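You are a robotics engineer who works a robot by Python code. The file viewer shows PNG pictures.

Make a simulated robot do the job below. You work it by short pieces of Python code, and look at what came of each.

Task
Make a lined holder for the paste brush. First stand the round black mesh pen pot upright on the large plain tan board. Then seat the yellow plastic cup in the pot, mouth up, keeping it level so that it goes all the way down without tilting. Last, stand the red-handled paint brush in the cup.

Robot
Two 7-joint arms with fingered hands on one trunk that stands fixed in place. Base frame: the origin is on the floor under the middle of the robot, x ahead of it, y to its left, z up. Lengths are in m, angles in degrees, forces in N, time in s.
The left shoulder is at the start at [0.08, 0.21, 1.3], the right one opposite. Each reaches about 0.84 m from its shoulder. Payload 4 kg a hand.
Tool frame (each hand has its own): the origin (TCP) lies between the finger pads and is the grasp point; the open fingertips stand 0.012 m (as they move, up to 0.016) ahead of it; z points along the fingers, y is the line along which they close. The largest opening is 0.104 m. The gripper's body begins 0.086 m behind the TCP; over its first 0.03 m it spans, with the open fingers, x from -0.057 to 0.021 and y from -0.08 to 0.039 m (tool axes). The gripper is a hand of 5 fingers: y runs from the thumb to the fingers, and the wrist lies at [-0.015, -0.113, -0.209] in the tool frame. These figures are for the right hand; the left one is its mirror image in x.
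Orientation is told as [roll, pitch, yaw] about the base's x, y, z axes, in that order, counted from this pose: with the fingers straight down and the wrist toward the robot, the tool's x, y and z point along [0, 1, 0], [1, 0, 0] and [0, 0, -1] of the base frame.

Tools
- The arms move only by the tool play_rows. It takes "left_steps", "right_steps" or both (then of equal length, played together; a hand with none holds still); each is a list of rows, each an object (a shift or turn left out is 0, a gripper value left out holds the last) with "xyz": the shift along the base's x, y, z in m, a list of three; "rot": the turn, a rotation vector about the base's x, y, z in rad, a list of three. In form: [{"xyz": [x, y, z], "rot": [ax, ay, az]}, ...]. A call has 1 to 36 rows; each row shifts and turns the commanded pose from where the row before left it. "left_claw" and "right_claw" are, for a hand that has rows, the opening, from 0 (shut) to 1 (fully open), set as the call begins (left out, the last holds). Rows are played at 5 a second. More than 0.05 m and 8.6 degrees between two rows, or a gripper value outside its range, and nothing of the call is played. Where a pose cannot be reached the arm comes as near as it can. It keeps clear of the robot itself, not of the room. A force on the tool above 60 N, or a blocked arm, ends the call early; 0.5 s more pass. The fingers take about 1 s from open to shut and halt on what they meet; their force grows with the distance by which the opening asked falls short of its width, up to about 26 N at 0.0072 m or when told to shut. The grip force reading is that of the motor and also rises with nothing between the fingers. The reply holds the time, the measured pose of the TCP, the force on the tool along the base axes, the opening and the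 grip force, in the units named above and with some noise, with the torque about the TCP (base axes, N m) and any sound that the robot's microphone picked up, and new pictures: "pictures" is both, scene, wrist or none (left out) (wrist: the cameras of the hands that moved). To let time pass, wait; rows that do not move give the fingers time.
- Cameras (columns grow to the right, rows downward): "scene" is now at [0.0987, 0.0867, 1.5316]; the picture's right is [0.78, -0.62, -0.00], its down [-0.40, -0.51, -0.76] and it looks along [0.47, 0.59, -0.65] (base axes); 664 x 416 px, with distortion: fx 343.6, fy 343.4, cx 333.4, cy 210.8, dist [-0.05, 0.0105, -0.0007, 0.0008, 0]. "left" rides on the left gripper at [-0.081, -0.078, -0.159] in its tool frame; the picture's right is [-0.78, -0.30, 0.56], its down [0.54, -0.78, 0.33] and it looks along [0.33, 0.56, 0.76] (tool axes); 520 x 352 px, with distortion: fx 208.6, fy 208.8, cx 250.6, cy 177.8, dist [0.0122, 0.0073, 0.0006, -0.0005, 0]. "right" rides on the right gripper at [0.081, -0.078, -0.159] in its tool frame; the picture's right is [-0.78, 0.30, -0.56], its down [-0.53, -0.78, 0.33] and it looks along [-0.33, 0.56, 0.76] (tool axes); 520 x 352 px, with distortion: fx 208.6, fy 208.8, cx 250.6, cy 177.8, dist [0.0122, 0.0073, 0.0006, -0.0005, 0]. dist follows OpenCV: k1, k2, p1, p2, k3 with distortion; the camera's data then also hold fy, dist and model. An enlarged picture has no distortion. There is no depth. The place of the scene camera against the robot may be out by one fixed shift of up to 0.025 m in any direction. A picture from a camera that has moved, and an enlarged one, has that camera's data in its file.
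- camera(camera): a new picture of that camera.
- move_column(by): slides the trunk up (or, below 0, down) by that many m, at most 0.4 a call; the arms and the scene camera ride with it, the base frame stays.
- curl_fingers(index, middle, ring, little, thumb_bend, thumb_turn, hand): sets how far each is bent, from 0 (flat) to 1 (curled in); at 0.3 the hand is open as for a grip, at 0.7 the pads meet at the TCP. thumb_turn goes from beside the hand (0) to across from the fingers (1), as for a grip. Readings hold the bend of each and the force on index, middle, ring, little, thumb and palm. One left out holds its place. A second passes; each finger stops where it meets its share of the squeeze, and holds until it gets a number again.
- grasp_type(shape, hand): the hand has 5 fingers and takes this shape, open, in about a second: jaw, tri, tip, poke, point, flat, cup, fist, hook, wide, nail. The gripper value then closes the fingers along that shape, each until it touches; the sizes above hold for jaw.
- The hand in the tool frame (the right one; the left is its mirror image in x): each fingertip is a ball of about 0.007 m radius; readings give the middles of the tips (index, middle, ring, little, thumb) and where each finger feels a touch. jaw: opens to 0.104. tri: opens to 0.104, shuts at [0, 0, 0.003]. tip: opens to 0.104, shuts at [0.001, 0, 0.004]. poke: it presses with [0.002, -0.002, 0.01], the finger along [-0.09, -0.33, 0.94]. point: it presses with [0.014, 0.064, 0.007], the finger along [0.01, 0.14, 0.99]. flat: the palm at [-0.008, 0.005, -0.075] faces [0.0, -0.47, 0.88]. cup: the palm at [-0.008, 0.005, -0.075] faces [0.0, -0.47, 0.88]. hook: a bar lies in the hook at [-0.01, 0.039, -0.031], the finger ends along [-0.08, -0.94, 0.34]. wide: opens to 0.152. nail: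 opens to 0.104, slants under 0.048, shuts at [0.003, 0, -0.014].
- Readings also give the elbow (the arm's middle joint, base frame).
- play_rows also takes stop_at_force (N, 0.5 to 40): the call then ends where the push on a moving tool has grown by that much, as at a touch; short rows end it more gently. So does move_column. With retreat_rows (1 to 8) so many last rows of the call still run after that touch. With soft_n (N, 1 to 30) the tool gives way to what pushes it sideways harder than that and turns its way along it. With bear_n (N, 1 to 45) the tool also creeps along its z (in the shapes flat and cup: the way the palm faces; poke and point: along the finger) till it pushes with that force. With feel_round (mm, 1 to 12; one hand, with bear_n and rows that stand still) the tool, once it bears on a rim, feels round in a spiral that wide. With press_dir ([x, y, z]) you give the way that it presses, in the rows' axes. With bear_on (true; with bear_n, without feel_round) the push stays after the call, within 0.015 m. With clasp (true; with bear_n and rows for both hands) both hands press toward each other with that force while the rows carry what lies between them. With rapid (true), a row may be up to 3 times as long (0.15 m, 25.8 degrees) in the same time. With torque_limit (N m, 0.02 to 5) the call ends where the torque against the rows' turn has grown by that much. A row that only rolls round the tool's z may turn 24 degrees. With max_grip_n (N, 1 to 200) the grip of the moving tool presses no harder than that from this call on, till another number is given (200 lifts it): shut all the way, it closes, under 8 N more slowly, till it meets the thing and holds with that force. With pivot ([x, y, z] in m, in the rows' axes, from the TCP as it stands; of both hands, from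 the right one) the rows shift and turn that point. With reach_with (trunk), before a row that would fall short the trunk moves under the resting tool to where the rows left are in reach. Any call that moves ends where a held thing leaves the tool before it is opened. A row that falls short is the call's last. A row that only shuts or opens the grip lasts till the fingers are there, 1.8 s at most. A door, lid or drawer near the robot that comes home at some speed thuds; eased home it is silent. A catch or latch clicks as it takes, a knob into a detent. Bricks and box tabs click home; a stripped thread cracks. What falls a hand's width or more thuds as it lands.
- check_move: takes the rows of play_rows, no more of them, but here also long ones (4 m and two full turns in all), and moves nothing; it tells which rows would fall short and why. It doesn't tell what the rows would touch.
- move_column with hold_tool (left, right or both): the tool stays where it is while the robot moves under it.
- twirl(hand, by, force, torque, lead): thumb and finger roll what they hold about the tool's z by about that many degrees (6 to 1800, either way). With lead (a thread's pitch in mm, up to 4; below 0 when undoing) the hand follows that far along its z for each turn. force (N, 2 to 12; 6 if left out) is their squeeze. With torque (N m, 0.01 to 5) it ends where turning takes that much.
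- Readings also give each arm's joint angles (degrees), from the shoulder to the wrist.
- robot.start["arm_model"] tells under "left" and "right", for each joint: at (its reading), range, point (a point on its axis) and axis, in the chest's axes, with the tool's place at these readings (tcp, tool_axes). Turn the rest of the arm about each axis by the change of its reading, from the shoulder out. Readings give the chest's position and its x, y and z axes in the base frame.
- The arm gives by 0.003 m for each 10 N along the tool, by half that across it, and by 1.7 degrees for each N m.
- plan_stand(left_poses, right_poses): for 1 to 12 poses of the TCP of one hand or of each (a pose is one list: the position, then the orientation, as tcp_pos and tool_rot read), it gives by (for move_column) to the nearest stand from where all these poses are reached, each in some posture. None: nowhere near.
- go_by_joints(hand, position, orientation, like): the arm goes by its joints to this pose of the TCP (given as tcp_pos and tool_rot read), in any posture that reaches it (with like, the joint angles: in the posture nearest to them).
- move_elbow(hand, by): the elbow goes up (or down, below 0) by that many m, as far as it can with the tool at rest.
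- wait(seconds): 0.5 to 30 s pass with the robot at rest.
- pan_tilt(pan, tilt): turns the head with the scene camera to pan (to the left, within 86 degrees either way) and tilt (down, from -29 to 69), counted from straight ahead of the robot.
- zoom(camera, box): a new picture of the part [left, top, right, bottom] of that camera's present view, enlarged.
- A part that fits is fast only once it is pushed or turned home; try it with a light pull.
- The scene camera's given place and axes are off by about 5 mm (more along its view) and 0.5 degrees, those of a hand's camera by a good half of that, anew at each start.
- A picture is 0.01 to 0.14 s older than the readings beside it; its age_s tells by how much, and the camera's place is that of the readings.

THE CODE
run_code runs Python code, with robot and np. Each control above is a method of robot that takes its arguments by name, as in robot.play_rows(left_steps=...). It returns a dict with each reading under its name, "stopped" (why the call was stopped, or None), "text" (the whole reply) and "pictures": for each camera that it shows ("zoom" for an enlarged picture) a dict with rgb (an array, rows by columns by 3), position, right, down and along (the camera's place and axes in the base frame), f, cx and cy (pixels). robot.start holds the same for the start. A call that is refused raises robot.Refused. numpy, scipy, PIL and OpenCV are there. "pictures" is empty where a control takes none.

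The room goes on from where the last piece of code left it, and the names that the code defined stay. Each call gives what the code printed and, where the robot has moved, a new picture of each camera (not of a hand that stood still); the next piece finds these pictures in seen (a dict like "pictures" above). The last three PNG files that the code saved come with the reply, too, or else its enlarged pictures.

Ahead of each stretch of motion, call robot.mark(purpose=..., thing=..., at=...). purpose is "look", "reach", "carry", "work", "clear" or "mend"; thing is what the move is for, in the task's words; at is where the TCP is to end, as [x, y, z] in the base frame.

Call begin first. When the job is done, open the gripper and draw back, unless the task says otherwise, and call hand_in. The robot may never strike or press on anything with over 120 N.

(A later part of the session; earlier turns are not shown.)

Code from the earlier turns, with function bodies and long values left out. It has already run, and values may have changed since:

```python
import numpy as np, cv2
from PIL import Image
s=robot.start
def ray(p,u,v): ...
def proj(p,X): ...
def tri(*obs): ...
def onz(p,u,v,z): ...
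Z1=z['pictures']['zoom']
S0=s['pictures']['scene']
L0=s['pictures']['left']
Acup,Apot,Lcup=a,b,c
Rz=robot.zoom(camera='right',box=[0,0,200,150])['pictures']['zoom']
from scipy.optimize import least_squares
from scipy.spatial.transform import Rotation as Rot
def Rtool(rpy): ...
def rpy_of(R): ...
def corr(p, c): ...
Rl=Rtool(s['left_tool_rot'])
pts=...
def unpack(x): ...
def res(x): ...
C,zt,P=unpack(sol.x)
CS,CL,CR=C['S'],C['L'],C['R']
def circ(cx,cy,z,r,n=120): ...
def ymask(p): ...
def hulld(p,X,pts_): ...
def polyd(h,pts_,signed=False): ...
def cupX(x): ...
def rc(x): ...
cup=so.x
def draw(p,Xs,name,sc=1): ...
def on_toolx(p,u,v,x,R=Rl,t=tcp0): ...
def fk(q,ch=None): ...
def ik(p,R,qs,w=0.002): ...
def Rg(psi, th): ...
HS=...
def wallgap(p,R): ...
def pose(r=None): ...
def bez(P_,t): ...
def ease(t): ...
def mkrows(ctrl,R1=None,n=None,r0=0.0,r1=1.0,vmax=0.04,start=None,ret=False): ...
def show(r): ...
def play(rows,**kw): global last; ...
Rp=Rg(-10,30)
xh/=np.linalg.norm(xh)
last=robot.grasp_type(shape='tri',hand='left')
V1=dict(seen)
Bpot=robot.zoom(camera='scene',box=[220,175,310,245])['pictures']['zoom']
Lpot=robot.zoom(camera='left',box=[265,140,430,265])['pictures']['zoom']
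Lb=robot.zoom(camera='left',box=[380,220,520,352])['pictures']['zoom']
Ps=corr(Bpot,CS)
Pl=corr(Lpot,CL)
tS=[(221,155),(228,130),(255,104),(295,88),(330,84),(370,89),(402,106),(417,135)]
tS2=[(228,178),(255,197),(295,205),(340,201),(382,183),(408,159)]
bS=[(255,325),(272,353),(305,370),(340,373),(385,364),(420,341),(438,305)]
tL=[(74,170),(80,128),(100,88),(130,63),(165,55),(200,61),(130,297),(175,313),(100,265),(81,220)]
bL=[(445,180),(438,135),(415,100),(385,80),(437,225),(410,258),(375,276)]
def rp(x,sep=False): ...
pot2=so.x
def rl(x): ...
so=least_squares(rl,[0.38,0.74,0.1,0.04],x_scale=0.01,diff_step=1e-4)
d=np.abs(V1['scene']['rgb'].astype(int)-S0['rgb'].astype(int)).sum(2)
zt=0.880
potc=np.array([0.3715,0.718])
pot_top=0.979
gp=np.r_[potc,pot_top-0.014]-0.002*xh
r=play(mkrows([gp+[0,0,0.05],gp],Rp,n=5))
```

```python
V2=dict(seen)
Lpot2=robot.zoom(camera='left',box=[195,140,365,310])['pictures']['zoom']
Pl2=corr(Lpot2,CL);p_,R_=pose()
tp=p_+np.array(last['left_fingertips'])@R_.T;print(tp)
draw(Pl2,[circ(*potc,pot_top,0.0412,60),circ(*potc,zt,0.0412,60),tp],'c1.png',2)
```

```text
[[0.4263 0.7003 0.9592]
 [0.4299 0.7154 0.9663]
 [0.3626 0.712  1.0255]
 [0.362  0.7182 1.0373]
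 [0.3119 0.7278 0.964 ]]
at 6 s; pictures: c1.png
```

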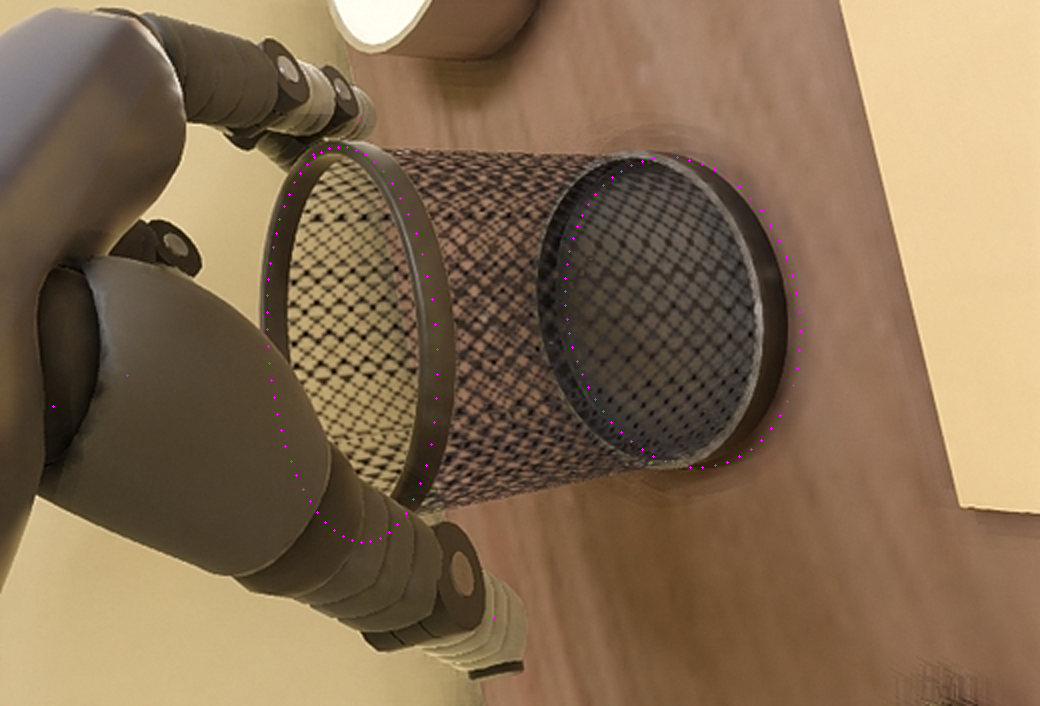

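```python
r=play([{}],left_claw=0.0,max_grip_n=10,pictures='both');print(r['text'][:1200])
```

```text
stopped None
time_s 7.3
left_tcp_pos [0.3708, 0.7162, 0.9651]
left_tool_rot [30.1, -0.1, -10.1]
left_force [-0.6, -0.2, -0.3]
left_moment [0.0, -0.01, 0.0]
left_finger_gap 0.0732
left_grip_force 9.5
left_bend [0.43, 0.44, 0.95, 0.96, 0.4, 0.98]
left_finger forces [1.1, 1.2, 0.0, 0.1, 2.3, 0.1]
left_fingertips [[-0.0086, 0.0435, 0.0034], [0.0091, 0.0412, 0.0036], [0.0254, -0.0071, -0.0547], [0.0365, -0.0087, -0.0619], [0.0004, -0.0479, 0.0023]]
left_joint angles [95.1, 48.1, -49.0, 65.4, 57.8, -58.7, -76.2]
left_elbow [0.0455, 0.4238, 1.0908]
chest position [0.0018, 0.0028, 1.3003]
left_touch [[-0.0074, 0.0367, 0.0053], [0.0076, 0.0342, 0.0039], None, None, [-0.0002, -0.0416, 0.0029]]
time_s: 7.3
left_tcp_pos: [0.3708, 0.7162, 0.9651]
left_tool_rot: [30.1, -0.1, -10.1]
left_force: [-0.6, -0.2, -0.3]
left_mean force: [0.22, -0.2, -0.12]
left_moment: [0.0, -0.01, 0.0]
left_finger_gap: 0.0732
left_grip_force: 9.5
left_shape: tri
left_bend: [0.43, 0.44, 0.95, 0.96, 0.4, 0.98]
left_finger forces: [1.1, 1.2, 0.0, 0.1, 2.3, 0.1]
left_fingertips: [[-0.0086, 0.0435, 0.0034], [0.0091, 0.0412, 0.0036], [0.0254, -0.0071, -0.0547], [0.0365, -0.0087, -0.0619], [0.0004, -0.0479, 0.0023]]
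left_touch: [[-0.0074, 0.0367, 0.0053], [0.0076, 0.0342, 0.0039], -, -, [-0.0002, -0.0416, 0.0029]]
left_joint angles: [95.1, 48.1, -49.0, 65.4, 57.8, -58.7, -76.2]
left_elbow: [0.0455, 0.4238, 1.0908]
right_tcp_pos: [0.4898, 0.0403, 1.186]
right_tool_rot: [-0.1, 0.1, 0.0]
right_force: [0.1, -0.1, -0.3]
right_mean force: [0.05, -0.07, 0.07]
right_moment: [-0.01, -0.03, -0.01]
right_finger_gap: 0.1035
right_grip_force: 0.0
right_shape: jaw
right_bend: [0.3, 0.3, 0.3, 0.3, 0.3, 0.97]
right_finger forces: [0.0, 0.0, 0.0, 0.0, 0.1, 0.0]
right_fingertips: [[0.0052, 0.0578, 0.0027], [-0.0104, 0.0596, 0.0041], [-0.0286, 0.0592, -0.0005], [-0.0434, 0.0575, -0.0192], [0.0003, -0.0593, 0.0025]]
right_jo
at 7 s; pictures: scene, left
```

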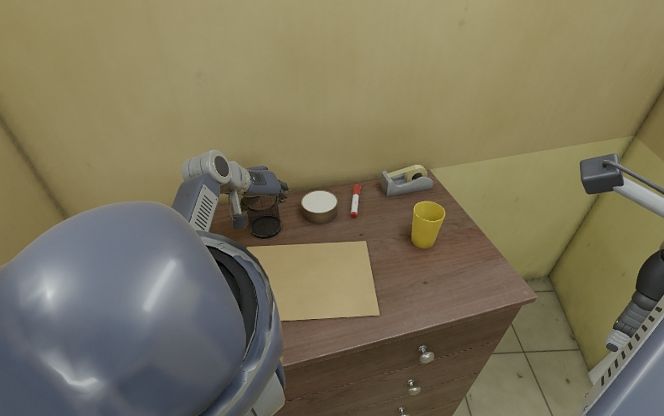

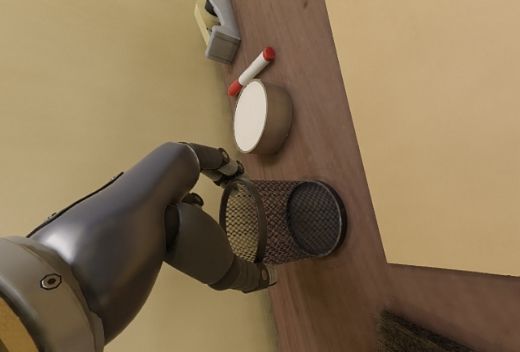

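```python
p_,R_=pose();grip_pot=p_.copy()
bc=np.array([0.360,0.512])
place=np.r_[bc+[0.002,-0.002],p_[2]+0.002]
above=place+[0,0,0.014]
rows=mkrows([p_+[0,0,0.07],place+[0,0,0.085],above],Rp,n=12)
ck=robot.check_move(left_steps=rows);print(ck['text'])
if 'every row is in reach' in ck['text']:
    robot.mark(purpose='carry',thing='round black mesh pen pot',at=place.tolist())
    r=play(rows)
```

```text
every row is in reach
left fingertips at the last pose, as now bent (base frame): [[0.402, 0.496, 0.975], [0.402, 0.512, 0.984], [0.353, 0.505, 1.043], [0.353, 0.511, 1.054], [0.313, 0.519, 0.98]]
stopped None
time_s 10.2
left_tcp_pos [0.3613, 0.5085, 0.9834]
left_tool_rot [29.8, 0.1, -9.7]
left_force [-0.1, -0.9, -0.8]
left_moment [-0.01, -0.03, -0.01]
left_finger_gap 0.0708
left_grip_force 9.8
left_bend [0.43, 0.43, 1.0, 1.0, 0.43, 0.99]
left_finger forces [5.0, 4.2, 0.1, 0.0, 9.5, 0.0]
left_fingertips [[-0.0095, 0.0422, 0.0042], [0.0081, 0.0409, 0.0037], [0.0255, -0.0044, -0.065], [0.0368, -0.0063, -0.0713], [0.0003, -0.0459, 0.0034]]
left_joint angles [91.0, 10.9, -38.7, 112.6, 26.0, -78.1, -65.4]
left_elbow [0.0678, 0.2521, 1.0027]
chest position [0.0027, 0.0019, 1.2997]
left_touch [[-0.0083, 0.0384, 0.0054], [0.0075, 0.037, 0.0039], None, None, [0.0, -0.0389, 0.0023]]
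at 10 s; pictures: scene, left
```

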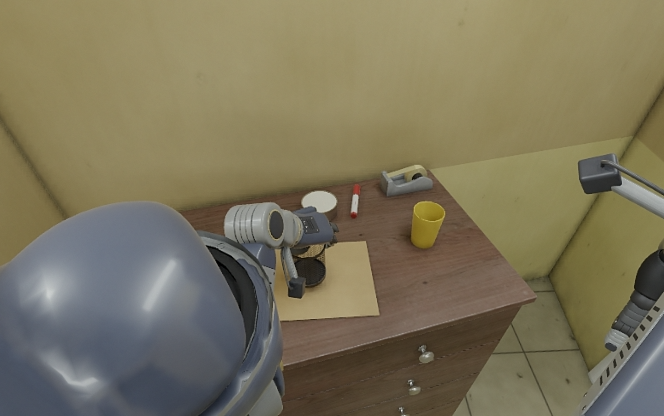

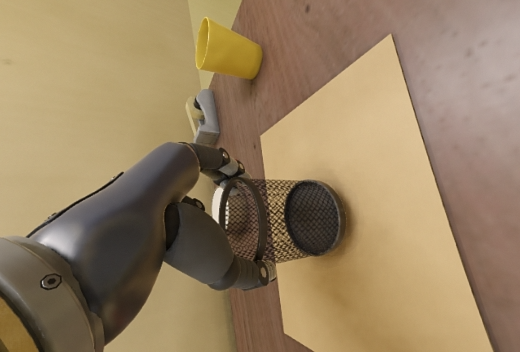

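```python
V3=dict(seen)
r=play([{'xyz':[0,0,-0.005]},{'xyz':[0,0,-0.005]},{'xyz':[0,0,-0.003]},{'xyz':[0,0,-0.002]},{'xyz':[0,0,-0.002]},{'xyz':[0,0,-0.002]},{'xyz':[0,0,-0.002]},{'xyz':[0,0,-0.002]}],stop_at_force=2.5)
print(r['text'][:400])
```

```text
stopped stopped in row 6 (left hand): the force on the tool changed by as much as was asked; the commanded pose now lies on the row's line, as far along as the tool got
time_s 11.9
left_tcp_pos [0.3593, 0.5082, 0.9681]
left_tool_rot [29.8, 0.1, -9.7]
left_force [0.0, 0.8, -0.3]
left_moment [-0.01, -0.05, -0.02]
left_finger_gap 0.0708
left_grip_force 9.8
left_bend [0.43, 0.43, 1.0, 1.0, 0.43, 0.99]
left_finger forces [5.0, 4.4, 0.0, 0.0, 9.7, 0.1]
left_fingertips [[-0.0094, 0.0423, 0.0046], [0.0081, 0.0409, 0.0037], [0.0255, -0.0044, -0.065], [0.0368, -0.0063, -0.0713], [0.0003, -0.0459, 0.0034]]
left_joint angles [91.4, 8.8, -38.3, 111.0, 25.8, -75.7, -67.9]
left_elbow [0.0664, 0.2412, 1.0015]
chest position [0.0025, 0.0017, 1.2997]
left_touch [[-0.0076, 0.0381, 0.0053], [0.0084, 0.0368, 0.0021], None, None, [0.0006, -0.0402, 0.0038]]
time_s: 11.9
left_tcp_pos: [0.3593, 0.5082, 0.9681]
left_tool_rot: [29.8, 0.1, -9.7]
left_force: [0.0, 0.8, -0.3]
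left_moment: [-0.01, -0.05, -0.02]
left_finger_gap: 0.0708
left_grip_force: 9.8
left_shape: tri
left_bend: [0.43, 0.43, 1.0, 1.0, 0.43, 0.99]
left_finger forces: [5.0, 4.4, 0.0, 0.0, 9.7, 0.1]
left_fingertips: [[-0.0094, 0.0423, 0.0046], [0.0081, 0.0409, 0.0037], [0.0255, -0.0044, -0.0
at 12 s; pictures: scene, left
```

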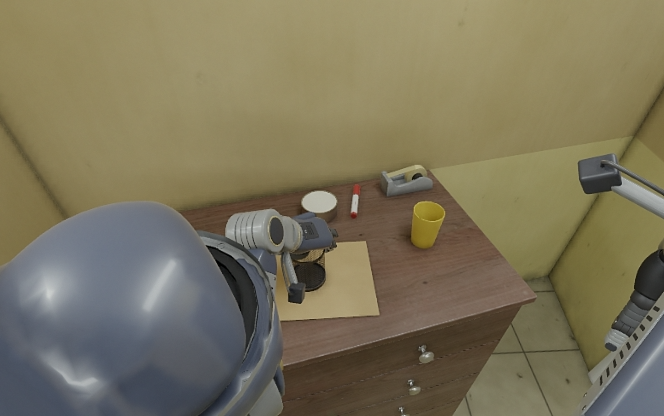

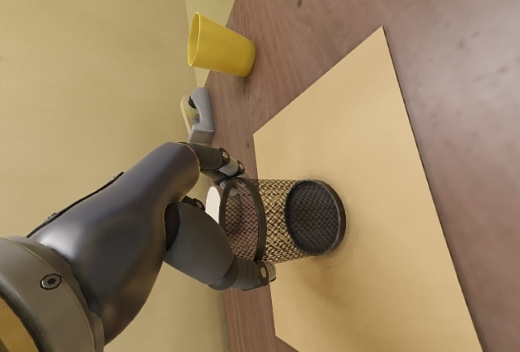

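```python
V4=dict(seen)
Lcup4=robot.zoom(camera='left',box=[170,0,280,90])['pictures']['zoom']
Lb4=robot.zoom(camera='left',box=[235,10,410,150])['pictures']['zoom']
Lpot4=robot.zoom(camera='left',box=[200,160,370,352])['pictures']['zoom']
```

```text
at 12 s; pictures: 031_zoom.png, 032_zoom.png, 033_zoom.png
```

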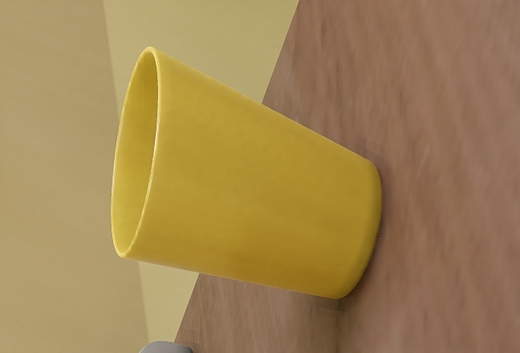

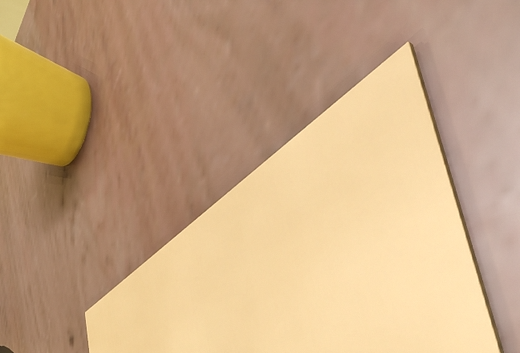

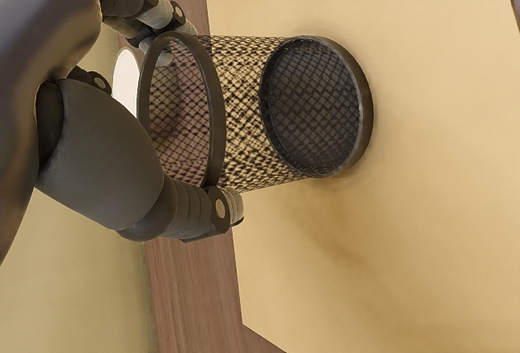

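```python
def corr(p,c):
    q=dict(p);M=np.stack([p['right'],p['down'],p['along']],1)
    U,_,Vt=np.linalg.svd(M);M=U@Vt
    q['position']=np.array(p['position'])+M@c[:3]
    M2=M@Rot.from_rotvec(c[3:6]).as_matrix()
    q['right'],q['down'],q['along']=M2.T
    return q
pts['FR']+=[('L',Lb4,409,41.5)]
pts['BR']+=[('L',Lb4,85,312.5)]
pts['BL']+=[('L',Lb,389,67),('L',Lpot4,242,324)]
pts['tape']+=[('L',V1['left'],299,107)]
names=list(pts)
x0=np.r_[np.zeros(18),0.88,np.concatenate([P[k] for k in names])]
sol=least_squares(res,x0);C,zt_,P=unpack(sol.x)
print(sol.cost,zt_);print(C);print(P);print(np.round(sol.fun,1))
cov=np.linalg.inv(sol.jac.T@sol.jac);print(np.sqrt(np.diag(cov))[:19])
CS,CL,CR=C['S'],C['L'],C['R'];zt=zt_
def ymask(p,smin=140):
    h=cv2.cvtColor(np.ascontiguousarray(p['rgb']),cv2.COLOR_RGB2HSV)
    m=((h[...,0]>18)&(h[...,0]<35)&(h[...,1]>smin)&(h[...,2]>70)).astype(np.uint8)
    m=cv2.morphologyEx(m,cv2.MORPH_CLOSE,np.ones((5,5),np.uint8))
    cs,_=cv2.findContours(m,cv2.RETR_EXTERNAL,cv2.CHAIN_APPROX_NONE)
    c_=max(cs,key=cv2.contourArea)[:,0].astype(float)
    H,W=m.shape
    return c_[(c_[:,0]>2)&(c_[:,1]>2)&(c_[:,0]<W-3)&(c_[:,1]<H-3)][::6]
views=[(corr(Acup,CS),ymask(Acup)),(corr(Lcup,CL),ymask(Lcup)),(corr(Rz,CR),ymask(Rz)),(corr(Lcup4,CL),ymask(Lcup4))]
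so=least_squares(rc,cup,loss='soft_l1',x_scale=0.01,diff_step=1e-4);cup=so.x;print(cup,np.std(so.fun))
draw(views[3][0],[cupX(cup)],'c1.png',2);draw(views[0][0],[cupX(cup)],'c2.png')
```

```text
9.864674981994517 0.8823332676151922
{'S': array([ 0.0027,  0.0137,  0.015 , -0.0031, -0.0053,  0.0027]), 'L': array([ 0.0035, -0.0022, -0.    , -0.001 ,  0.0038, -0.003 ]), 'R': array([-0.0003, -0.    ,  0.002 ,  0.0013,  0.0001, -0.0005])}
{'corner': array([0.7209, 0.1554, 0.8821]), 'knot': array([0.5578, 0.3363, 0.8827]), 'BR': array([0.5396, 0.5158, 0.8851]), 'FR': array([0.4183, 0.3396, 0.8851]), 'BL': array([0.2933, 0.6852, 0.8852]), 'tape': array([0.5138, 0.6774, 0.9223]), 'floorX': array([1.2472, 0.1356, 0.    ]), 'floorC': array([1.7688, 0.2842, 0.    ]), 'floorY': array([ 1.0496, -0.1292,  0.    ])}
[ 0.3 -0.4  0.2 -0.3 -0.3  0.1 -0.4  0.2 -0.2 -0.3  0.4 -0.3  0.5  0.3
  0.6  0.1 -0.7  0.4 -0.2 -0.   0.2  0.1 -0.4 -0.4 -0.1 -0.3  0.1 -0.3
 -0.1  0.1 -0.4  0.1  0.4  0.3 -0.3 -0.2  0.1  0.2 -0.1 -0.1 -0.3 -0.6
  0.4  0.4 -0.1 -0.1  0.3 -0.1 -0.1 -0.6  1.   0.6 -0.6 -1.5  0.2 -0.1
  0.1  0.2 -0.1  0.   0.2  0.3 -0.4 -0.4  0.  -0.2  0.   0.2  0.3  0.
  0.  -0.  -1.1  0.6  0.4  0.9  0.9 -0.1  0.9 -0.3  0.2  0.9  1.  -0.4
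 -0.7  0.3  1.2 -0.7 -0.  -0.2  0.8 -0.6 -0.1 -0.   0.7  0.3  0.  -0.1]
[0.0021 0.0024 0.0031 0.0038 0.0035 0.0032 0.0015 0.0015 0.002  0.0019
 0.0025 0.0028 0.0024 0.0019 0.0022 0.0034 0.0033 0.004  0.0019]
[0.6545 0.4286 0.0999 0.036  0.0289] 1.4978004624865662
at 12 s; pictures: c1.png, c2.png
```

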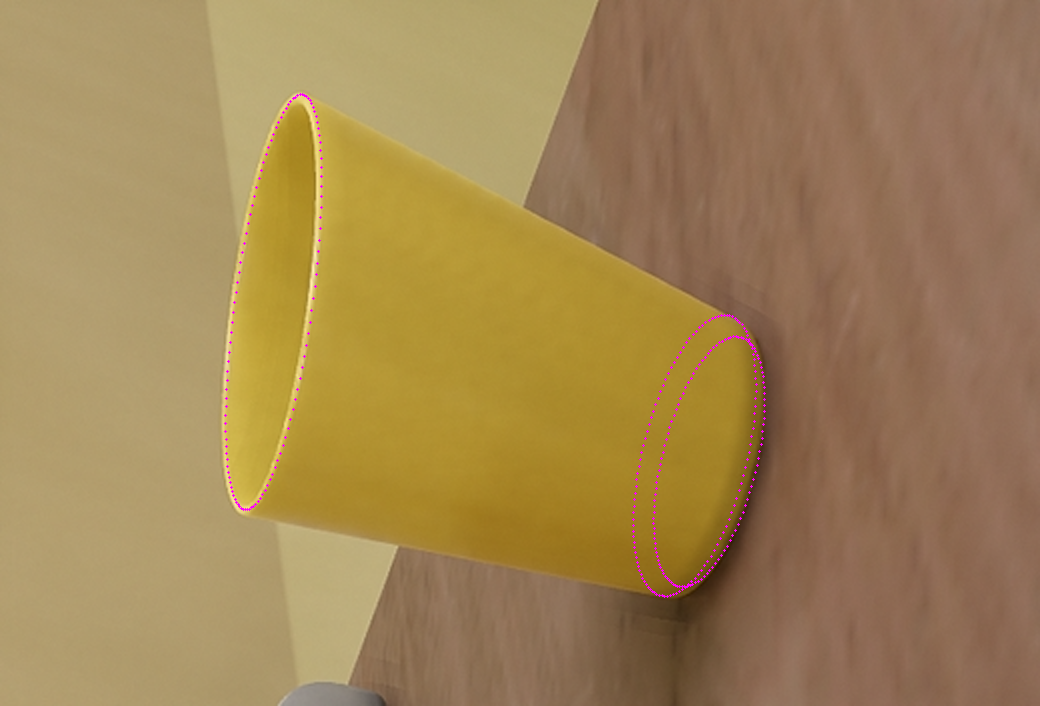

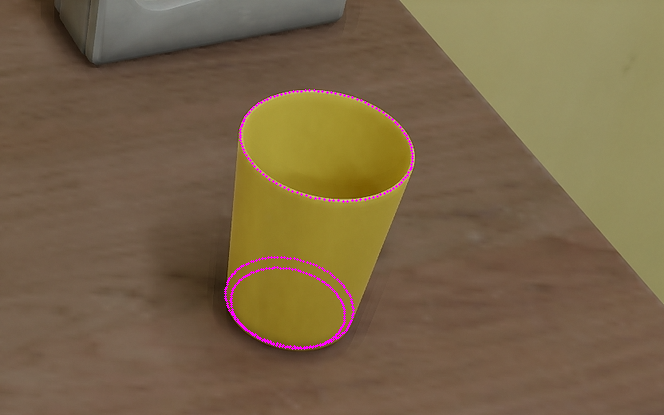

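```python
p_,R_=pose();pot_rel=p_.copy()
Rc=Rg(20,0)
cupc=cup[:2].copy();cup_top=zt+cup[2]
gc=np.r_[cupc,cup_top-0.001]+0.002*Rc[:,1]
prec=gc+[0,0,0.05]
rows,ps=mkrows([p_+[0,0,0.13],prec+[-0.03,0,0.07],prec],Rc,r0=0.15,r1=0.9,ret=True)
for p,R in ps: print(p, (p+HS[:5,:3]@R.T)[:,2].min().round(3))
ck=robot.check_move(left_steps=rows+[{'xyz':[0,0,-0.05]}]);print(ck['text'])
if 'every row is in reach' in ck['text']:
    robot.mark(purpose='clear',thing='round black mesh pen pot',at=p_.tolist())
    r=play([{}],left_claw=1.0)
    robot.mark(purpose='reach',thing='yellow plastic cup',at=gc.tolist())
    r=play(rows)
```

```text
[0.3593 0.5082 0.9681] 0.962
[0.3602 0.5079 0.9811] 0.975
[0.3658 0.5063 1.0011] 0.995
[0.3801 0.5021 1.0239] 1.019
[0.404  0.4951 1.0444] 1.04
[0.4351 0.4862 1.06  ] 1.056
[0.4702 0.4762 1.0703] 1.067
[0.5072 0.4658 1.0757] 1.072
[0.5439 0.4557 1.0765] 1.073
[0.5784 0.4465 1.0731] 1.07
[0.6089 0.4387 1.0658] 1.063
[0.6333 0.4331 1.055 ] 1.051
[0.6493 0.43   1.0421] 1.038
[0.6564 0.4293 1.0312] 1.027
every row is in reach
left fingertips at the last pose, as now bent (base frame): [[0.7, 0.436, 0.977], [0.694, 0.453, 0.977], [0.645, 0.452, 1.046], [0.639, 0.463, 1.052], [0.615, 0.415, 0.978]]
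stopped None
time_s 13.4
left_tcp_pos [0.3594, 0.5083, 0.968]
left_tool_rot [29.8, 0.1, -9.7]
left_force [-0.4, 0.6, 0.9]
left_moment [0.01, 0.0, 0.0]
left_finger_gap 0.1033
left_grip_force 0.1
left_bend [0.3, 0.3, 0.96, 0.97, 0.3, 0.97]
left_finger forces [0.0, 0.0, 0.1, 0.1, 0.1, 0.0]
left_fingertips [[-0.0087, 0.0585, 0.0029], [0.009, 0.0591, 0.0035], [0.0247, -0.007, -0.0561], [0.0374, -0.0076, -0.063], [-0.0001, -0.0599, 0.0019]]
left_joint angles [91.4, 8.9, -38.4, 111.0, 25.7, -75.7, -67.9]
left_elbow [0.0664, 0.2412, 1.0015]
chest position [0.0026, 0.0018, 1.2997]
stopped None
time_s 16.5
left_tcp_pos [0.6571, 0.4326, 1.0318]
left_tool_rot [0.1, 0.1, 19.9]
left_force [0.5, 0.0, 0.0]
left_moment [0.01, -0.03, -0.02]
left_finger_gap 0.1034
left_grip_force 0.1
left_bend [0.3, 0.3, 0.95, 0.96, 0.3, 0.97]
left_finger forces [0.1, 0.0, 0.0, 0.0, 0.0, 0.1]
left_fingertips [[-0.0087, 0.0585, 0.0029], [0.009, 0.0591, 0.0035], [0.0254, -0.007, -0.0546], [0.0366, -0.0079, -0.0617], [-0.0001, -0.0599, 0.0019]]
left_joint angles [35.7, 57.3, -27.2, 58.0, 18.8, -73.6, 8.3]
left_elbow [0.2744, 0.3574, 1.1198]
chest position [0.0034, 0.003, 1.2986]
at 16 s; pictures: scene, left
```

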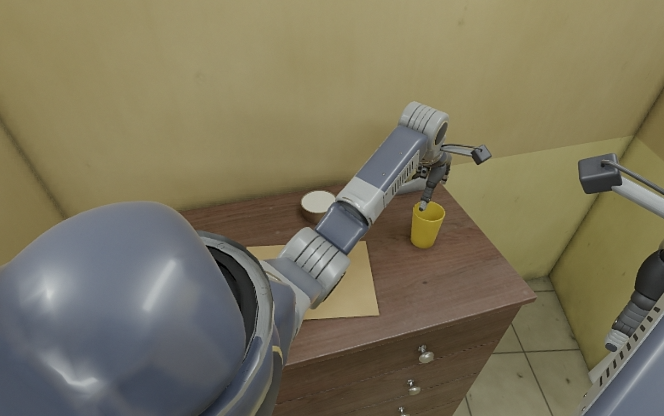

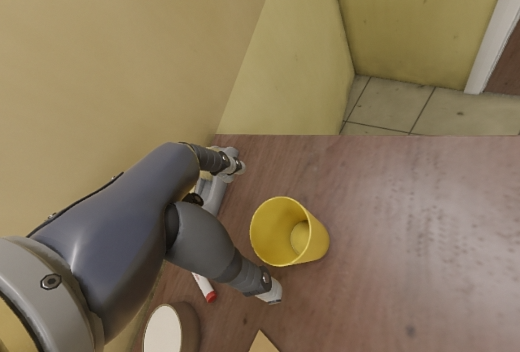

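```python
V5=dict(seen)
Lcup5=robot.zoom(camera='left',box=[235,185,345,280])['pictures']['zoom']
Scup5=robot.zoom(camera='scene',box=[390,160,480,260])['pictures']['zoom']
Pl=corr(Lcup5,CL)
draw(Pl,[cupX(cup)],'c1.png',2)
p_,R_=pose();tp=p_+np.array(last['left_fingertips'])@R_.T
draw(corr(Scup5,CS),[cupX(cup),tp],'c2.png',2)
```

```text
at 16 s; pictures: c1.png, c2.png
```

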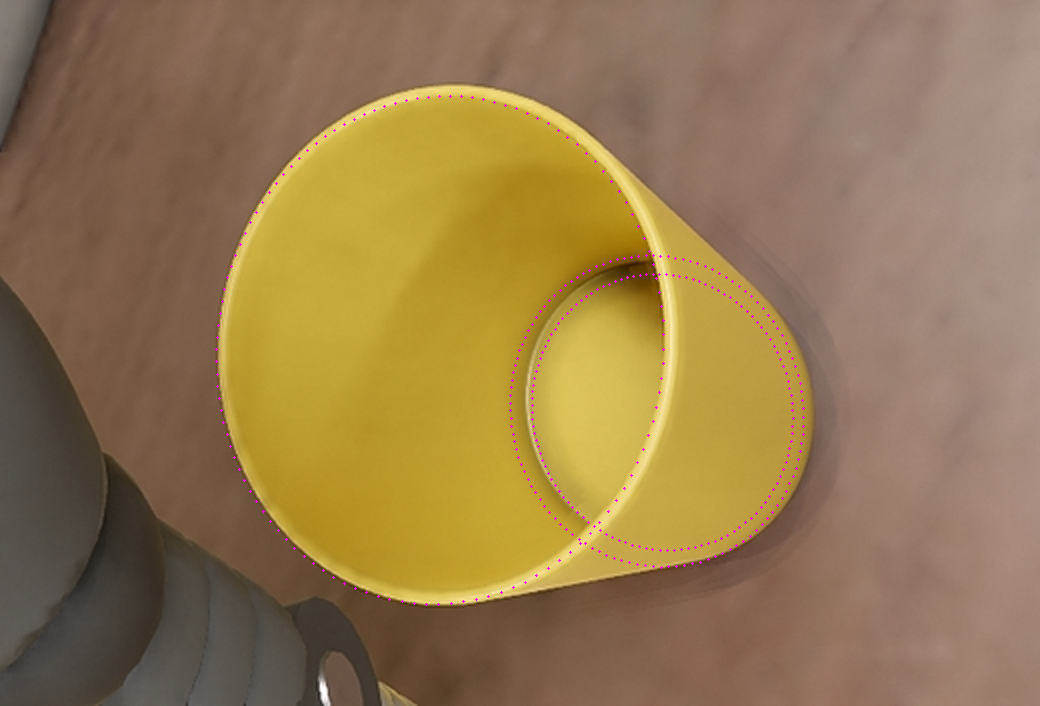

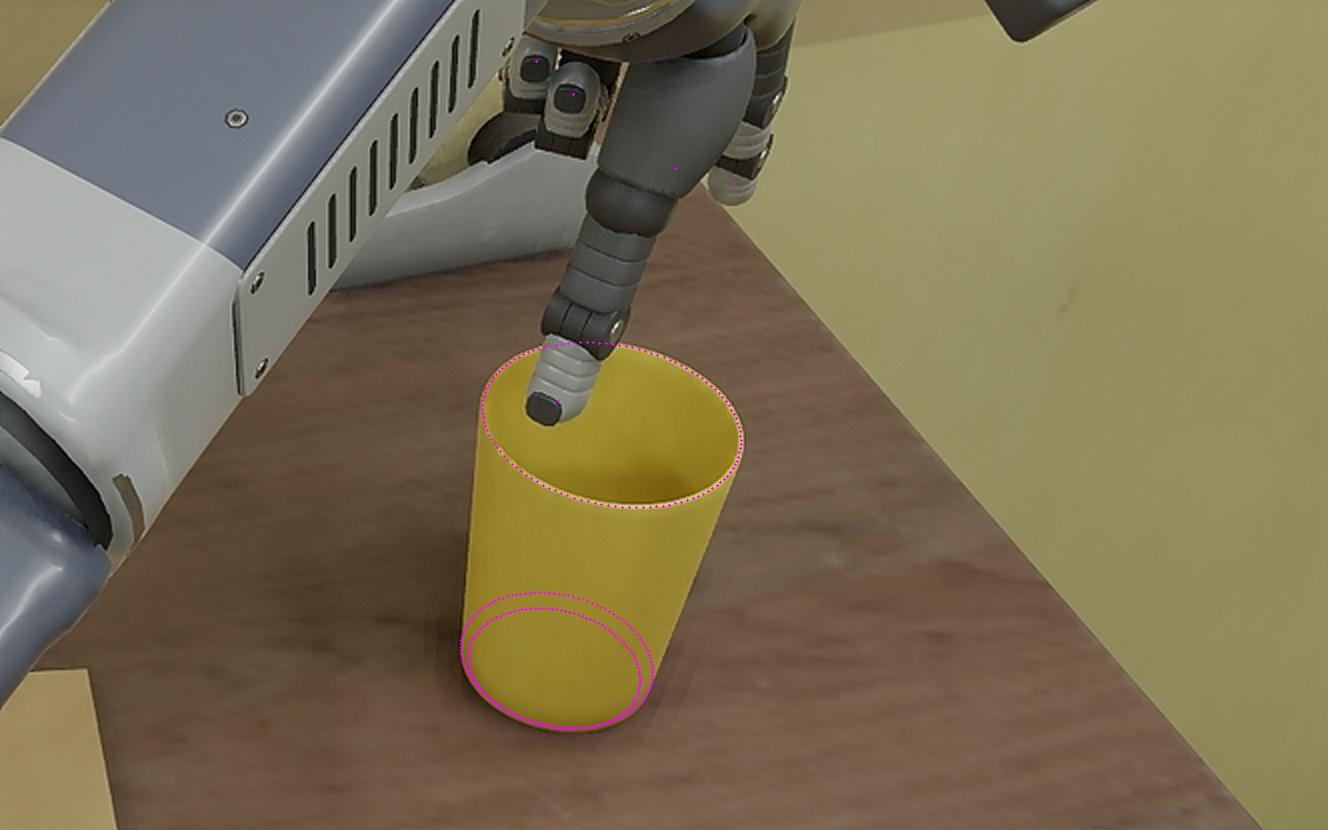

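```python
def half(l): return [((u+.5)/2-.5,(v+.5)/2-.5) for u,v in l]
rim5=half([(219,365),(232,265),(280,177),(350,115),(455,83),(540,103),(615,162),(664,250),(678,340),(660,435),(610,520),(530,583),(440,606),(350,583),(275,527),(232,445)])
rim4=half([(300,93),(265,170),(238,280),(223,410),(228,485),(245,514),(290,430),(312,310),(324,180)])
rimS5=half([(481,405),(500,365),(690,363),(735,405),(745,442),(722,485),(660,508),(590,502),(520,468)])
def rr(x):
    T=circ(*x)
    return np.r_[polyd(proj(Pl,T),rim5),polyd(proj(views[3][0],T),rim4),0.5*polyd(proj(corr(Scup5,CS),T),rimS5)]
so=least_squares(rr,[cup[0],cup[1],cup_top,0.0362],x_scale=0.01,diff_step=1e-4);print(so.x,np.round(so.fun,1))
rimfit=so.x
```

```text
[0.6553 0.428  0.9817 0.0369] [-1.1 -0.9 -1.7 -1.   1.1  0.8  0.3  0.7  1.   0.4 -0.5 -0.4  0.5 -0.6
  0.9 -0.2 -2.6 -1.8  0.3  2.   2.   2.  -0.1 -1.5 -0.9  0.4  1.   1.
  0.3 -0.6 -0.8 -0.6 -0.7 -0.9]
at 16 s; pictures: none, as the robot has not moved
```

```python
gc=np.r_[rimfit[:2],0.980]+0.0015*Rc[:,1]
robot.mark(purpose='reach',thing='yellow plastic cup',at=gc.tolist())
r=play(mkrows([gc+[0,0,0.03],gc],Rc,n=4),left_claw=0.88)
print(gc)
Lcup6=robot.zoom(camera='left',box=[195,140,365,310])['pictures']['zoom']
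Scup6=robot.zoom(camera='scene',box=[390,170,470,255])['pictures']['zoom']
p_,R_=pose();tp=p_+np.array(last['left_fingertips'])@R_.T;print(tp)
draw(corr(Lcup6,CL),[circ(*rimfit,60),tp],'c1.png',2)
draw(corr(Scup6,CS),[circ(*rimfit,60),tp],'c2.png',2)
```

```text
stopped None
time_s 17.8
left_tcp_pos [0.6565, 0.4271, 0.9787]
left_tool_rot [0.1, 0.1, 19.9]
left_force [-0.6, 0.0, 0.1]
left_moment [-0.01, 0.01, 0.0]
left_finger_gap 0.0922
left_grip_force 0.1
left_bend [0.35, 0.35, 0.95, 0.96, 0.35, 0.98]
left_finger forces [0.0, 0.0, 0.0, 0.1, 0.0, 0.0]
left_fingertips [[-0.0078, 0.0521, 0.0034], [0.0086, 0.0527, 0.004], [0.0253, -0.0067, -0.0558], [0.0362, -0.0078, -0.0624], [-0.0001, -0.053, 0.0034]]
left_joint angles [36.1, 52.3, -29.4, 56.3, 17.8, -66.9, 9.0]
left_elbow [0.2567, 0.3525, 1.1023]
chest position [0.0041, 0.0025, 1.3007]
[0.6567 0.4285 0.98  ]
[[0.7081 0.4375 0.9752]
 [0.7031 0.4531 0.9746]
 [0.6417 0.4486 1.0346]
 [0.637  0.4584 1.0412]
 [0.6067 0.409  0.9754]]
at 18 s; pictures: scene, left, c1.png, c2.png
```

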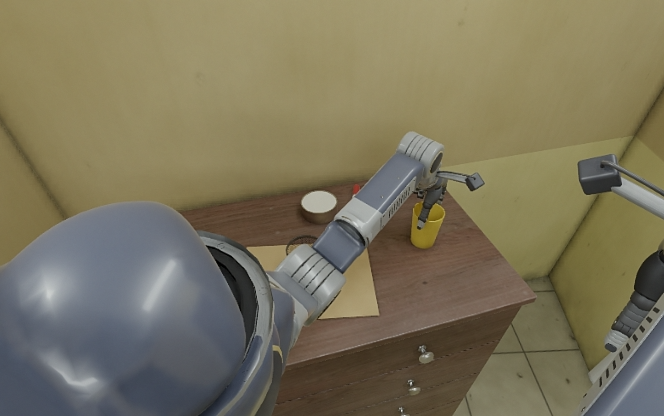

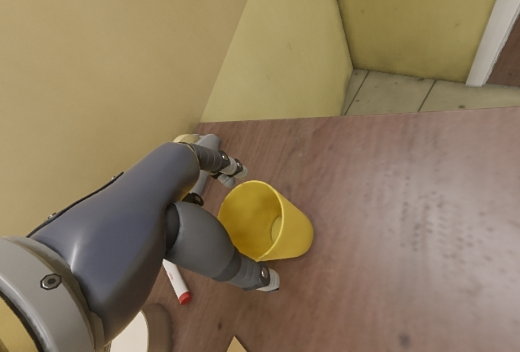

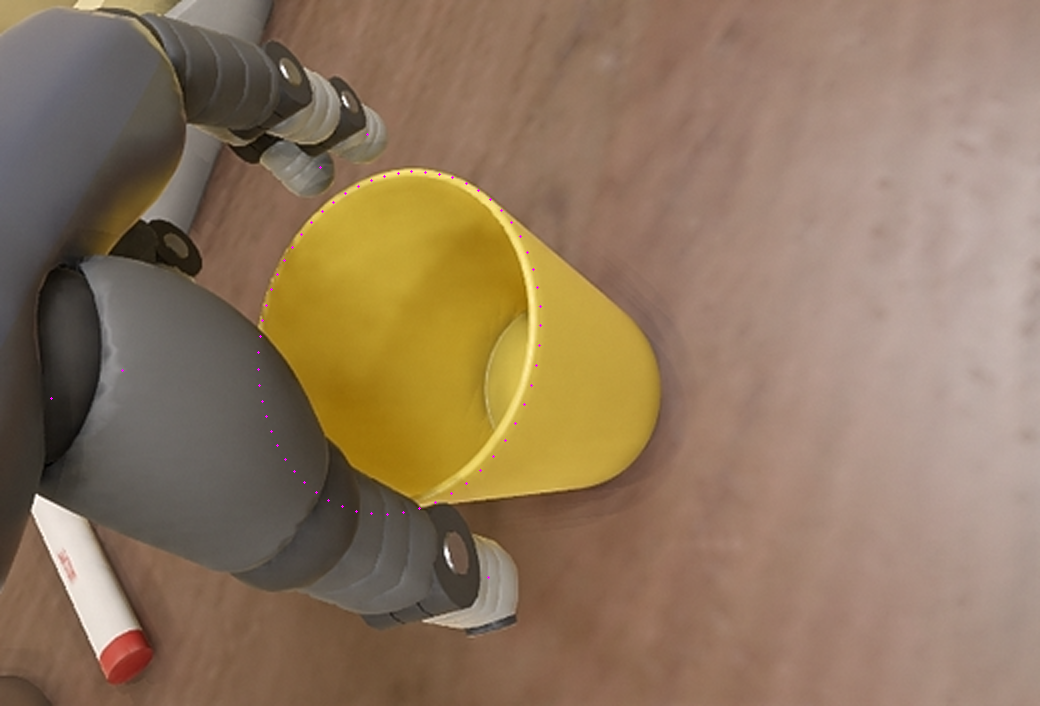

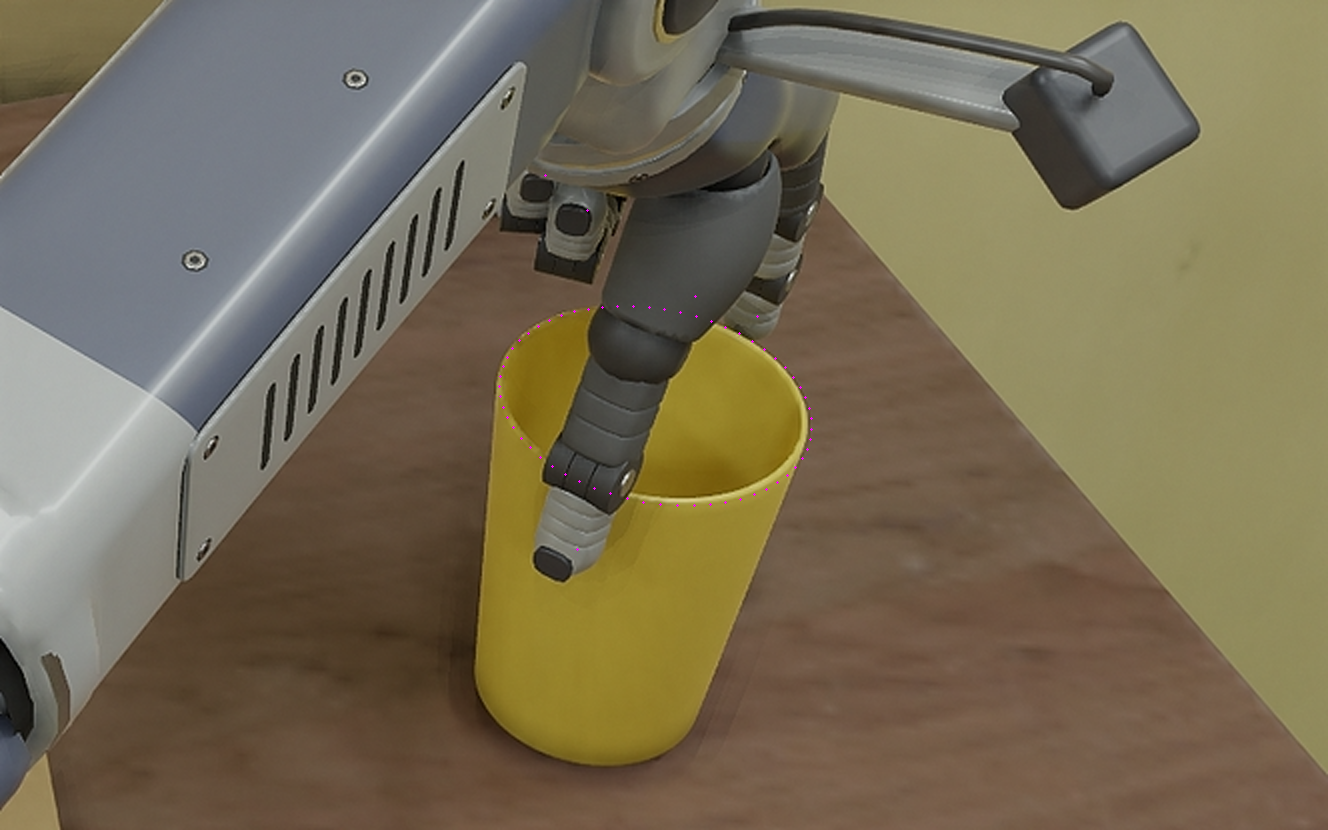

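```python
r=play([{'xyz':[0,0.0015,0.0015]},{},{},{},{},{},{},{}],left_claw=0.0,max_grip_n=8)
Lcup7=robot.zoom(camera='left',box=[195,140,365,310])['pictures']['zoom']
Scup7=robot.zoom(camera='scene',box=[390,170,470,255])['pictures']['zoom']
p_,R_=pose();tp=p_+np.array(last['left_fingertips'])@R_.T;print(tp)
draw(corr(Lcup7,CL),[circ(*rimfit,60),tp],'c1.png',2)
draw(corr(Scup7,CS),[circ(*rimfit,60),tp],'c2.png',2)
```

```text
stopped None
time_s 19.9
left_tcp_pos [0.6564, 0.4278, 0.9807]
left_tool_rot [0.1, 0.1, 19.9]
left_force [-0.3, 0.4, -0.4]
left_moment [0.0, -0.02, 0.02]
left_finger_gap 0.0694
left_grip_force 7.8
left_bend [0.43, 0.44, 0.97, 0.98, 0.44, 0.99]
left_finger forces [2.6, 3.2, 0.0, 0.1, 5.9, 0.1]
left_fingertips [[-0.0093, 0.0423, 0.0038], [0.0095, 0.0403, 0.0034], [0.025, -0.0068, -0.0581], [0.0354, -0.0081, -0.0656], [-0.0005, -0.0398, 0.0031]]
left_joint angles [36.1, 52.6, -29.3, 56.0, 17.9, -66.9, 8.8]
left_elbow [0.261, 0.3517, 1.1055]
chest position [0.0042, 0.0024, 1.3007]
left_touch [[-0.0089, 0.0365, 0.0043], [0.0075, 0.0357, 0.0035], None, None, [-0.0009, -0.0354, 0.0035]]
[[0.6993 0.4335 0.9768]
 [0.6911 0.4505 0.9772]
 [0.6416 0.4489 1.0389]
 [0.6369 0.4583 1.0464]
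 [0.6191 0.4138 0.9777]]
at 20 s; pictures: scene, left, c1.png, c2.png
```

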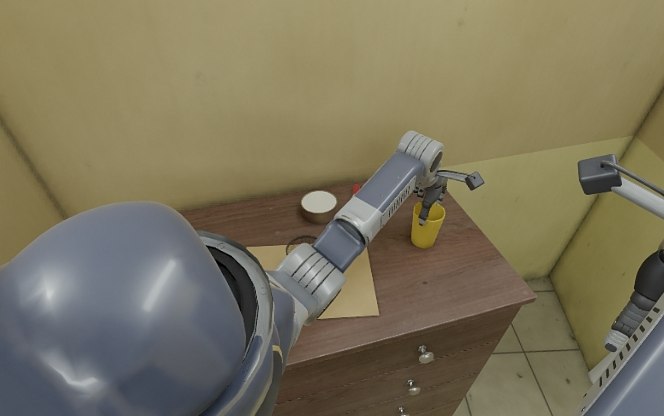

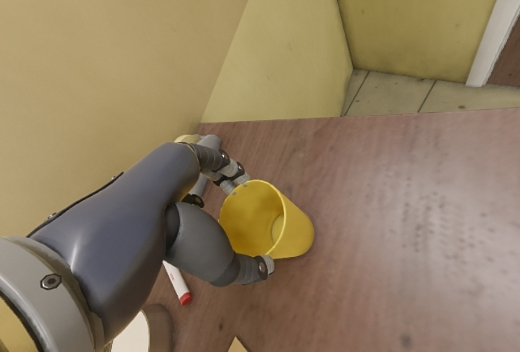

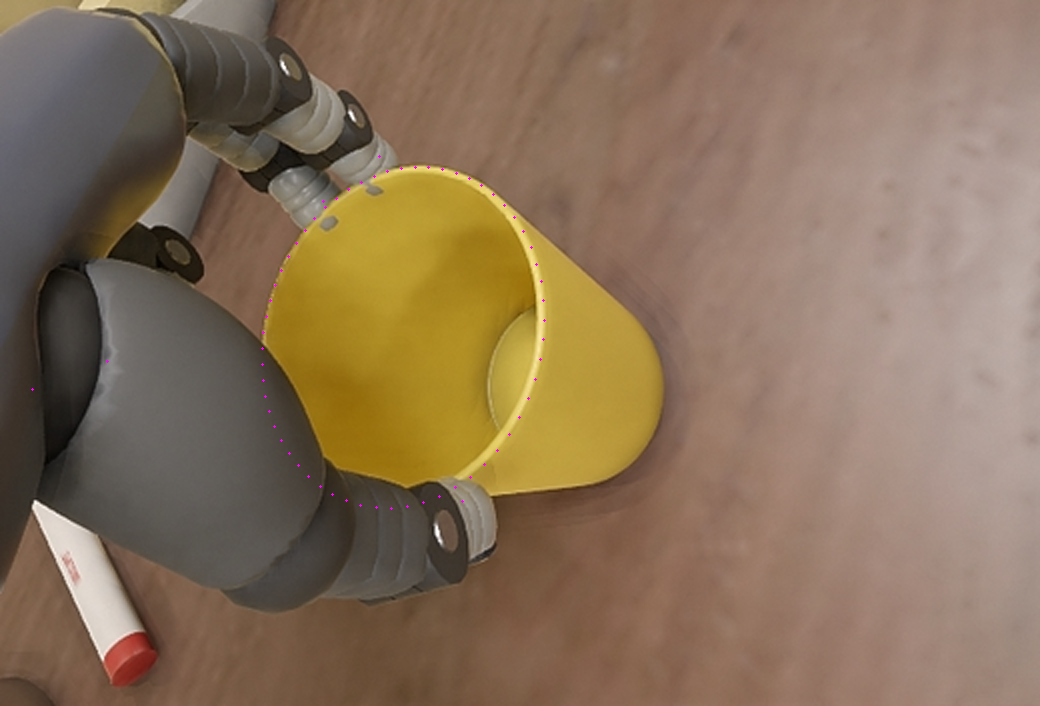

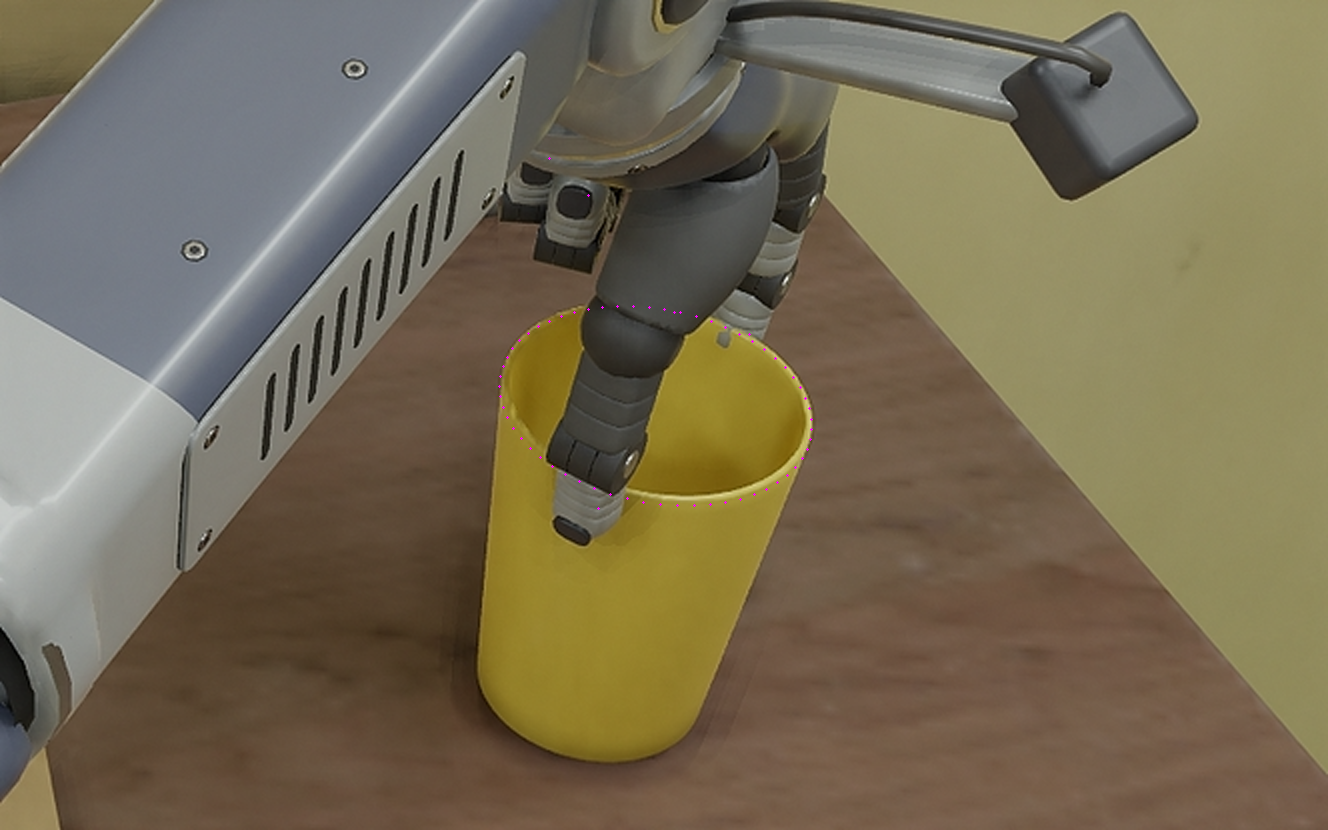

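```python
def lcam(p,R):
    q=dict(L0);p0,R0_=np.array(s['left_tcp_pos']),Rl
    q['position']=p+R@(R0_.T@(np.array(L0['position'])-p0))
    for k in('right','down','along'): q[k]=R@(R0_.T@np.array(L0[k]))
    return q
potb=np.array([0.359,0.510]);ap=np.r_[potb,1.108]
for psi in(20,45,60,75,90):
    R=Rg(psi,0);q,e=ik(ap,R,np.array(last['left_joint angles']))
    print(psi,np.round(q),round(e,2),proj(lcam(ap,R),[[.256,.737,.885],[.18,.66,.885],[.11,.59,.885],[.08,.56,.885]]).round().tolist())
```

```text
20 [  72.   41.  -17.  107.   34. -110.  -14.] 0.0 [[222.0, 303.0], [254.0, 358.0], [297.0, 436.0], [324.0, 484.0]]
45 [  65.   38.  -17.  113.   13. -111.    6.] 0.0 [[217.0, 250.0], [228.0, 301.0], [241.0, 365.0], [248.0, 399.0]]
60 [  53.   37.   -9.  113.   -5. -114.   13.] 0.01 [[221.0, 222.0], [222.0, 270.0], [223.0, 325.0], [224.0, 353.0]]
75 [  34.   38.    6.  111.  -26. -114.   16.] 0.0 [[230.0, 196.0], [223.0, 241.0], [215.0, 289.0], [211.0, 311.0]]
90 [  24.   40.   14.  107.  -42. -114.   25.] 0.0 [[243.0, 174.0], [228.0, 215.0], [213.0, 256.0], [206.0, 274.0]]
at 20 s; pictures: none, as the robot has not moved
```

```python
p_,R_=pose();grip_cup=p_.copy()
Rc2=Rg(45,0)
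rows,ps=mkrows([p_+[0,0,0.14],np.r_[0.6*potb+0.4*p_[:2],1.12],ap],Rc2,n=15,r0=0.15,r1=0.95,ret=True)
for p,R in ps: print(p,'to pot',np.linalg.norm(p[:2]-potb).round(3),'cup bottom',round(p[2]-0.0985,3))
ck=robot.check_move(left_steps=rows);print(ck['text'])
if 'every row is in reach' in ck['text']:
    robot.mark(purpose='carry',thing='yellow plastic cup',at=[*potb,0.988])
    r=play(rows)
```

```text
[0.6564 0.4278 0.9807] to pot 0.309 cup bottom 0.882
[0.656  0.4279 0.9916] to pot 0.308 cup bottom 0.893
[0.6538 0.4285 1.0085] to pot 0.306 cup bottom 0.91
[0.6474 0.4303 1.0297] to pot 0.299 cup bottom 0.931
[0.6343 0.4339 1.0524] to pot 0.286 cup bottom 0.954
[0.6137 0.4396 1.0729] to pot 0.264 cup bottom 0.974
[0.587 0.447 1.089] to pot 0.237 cup bottom 0.99
[0.5565 0.4554 1.1002] to pot 0.205 cup bottom 1.002
[0.5245 0.4643 1.1073] to pot 0.172 cup bottom 1.009
[0.4924 0.4731 1.1112] to pot 0.138 cup bottom 1.013
[0.4615 0.4817 1.1128] to pot 0.106 cup bottom 1.014
[0.4328 0.4896 1.1128] to pot 0.077 cup bottom 1.014
[0.4073 0.4967 1.1118] to pot 0.05 cup bottom 1.013
[0.3859 0.5026 1.1104] to pot 0.028 cup bottom 1.012
[0.3695 0.5071 1.109 ] to pot 0.011 cup bottom 1.011
[0.359 0.51  1.108] to pot 0.0 cup bottom 1.01
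every row is in reach
left fingertips at the last pose, as now bent (base frame): [[0.396, 0.533, 1.104], [0.382, 0.545, 1.104], [0.337, 0.522, 1.166], [0.328, 0.53, 1.173], [0.331, 0.482, 1.105]]
stopped None
time_s 23.4
left_tcp_pos [0.3583, 0.5085, 1.109]
left_tool_rot [-0.2, -0.4, 45.1]
left_force [-0.7, 0.1, -0.2]
left_moment [0.01, -0.01, -0.02]
left_finger_gap 0.0657
left_grip_force 8.0
left_bend [0.44, 0.45, 1.0, 1.0, 0.46, 0.99]
left_finger forces [3.2, 3.6, 0.0, 0.0, 6.9, 0.0]
left_fingertips [[-0.0099, 0.0407, 0.004], [0.0085, 0.0401, 0.0038], [0.0253, -0.005, -0.0664], [0.0371, -0.0052, -0.0705], [-0.0008, -0.0414, 0.0027]]
left_joint angles [67.5, 38.2, -19.8, 114.1, 14.8, -111.4, 7.9]
left_elbow [0.1384, 0.3693, 1.0523]
chest position [0.002, 0.0028, 1.301]
left_touch [[-0.0087, 0.037, 0.0037], [0.0067, 0.0355, 0.0029], None, None, [-0.0007, -0.0345, 0.0018]]
at 23 s; pictures: scene, left
```

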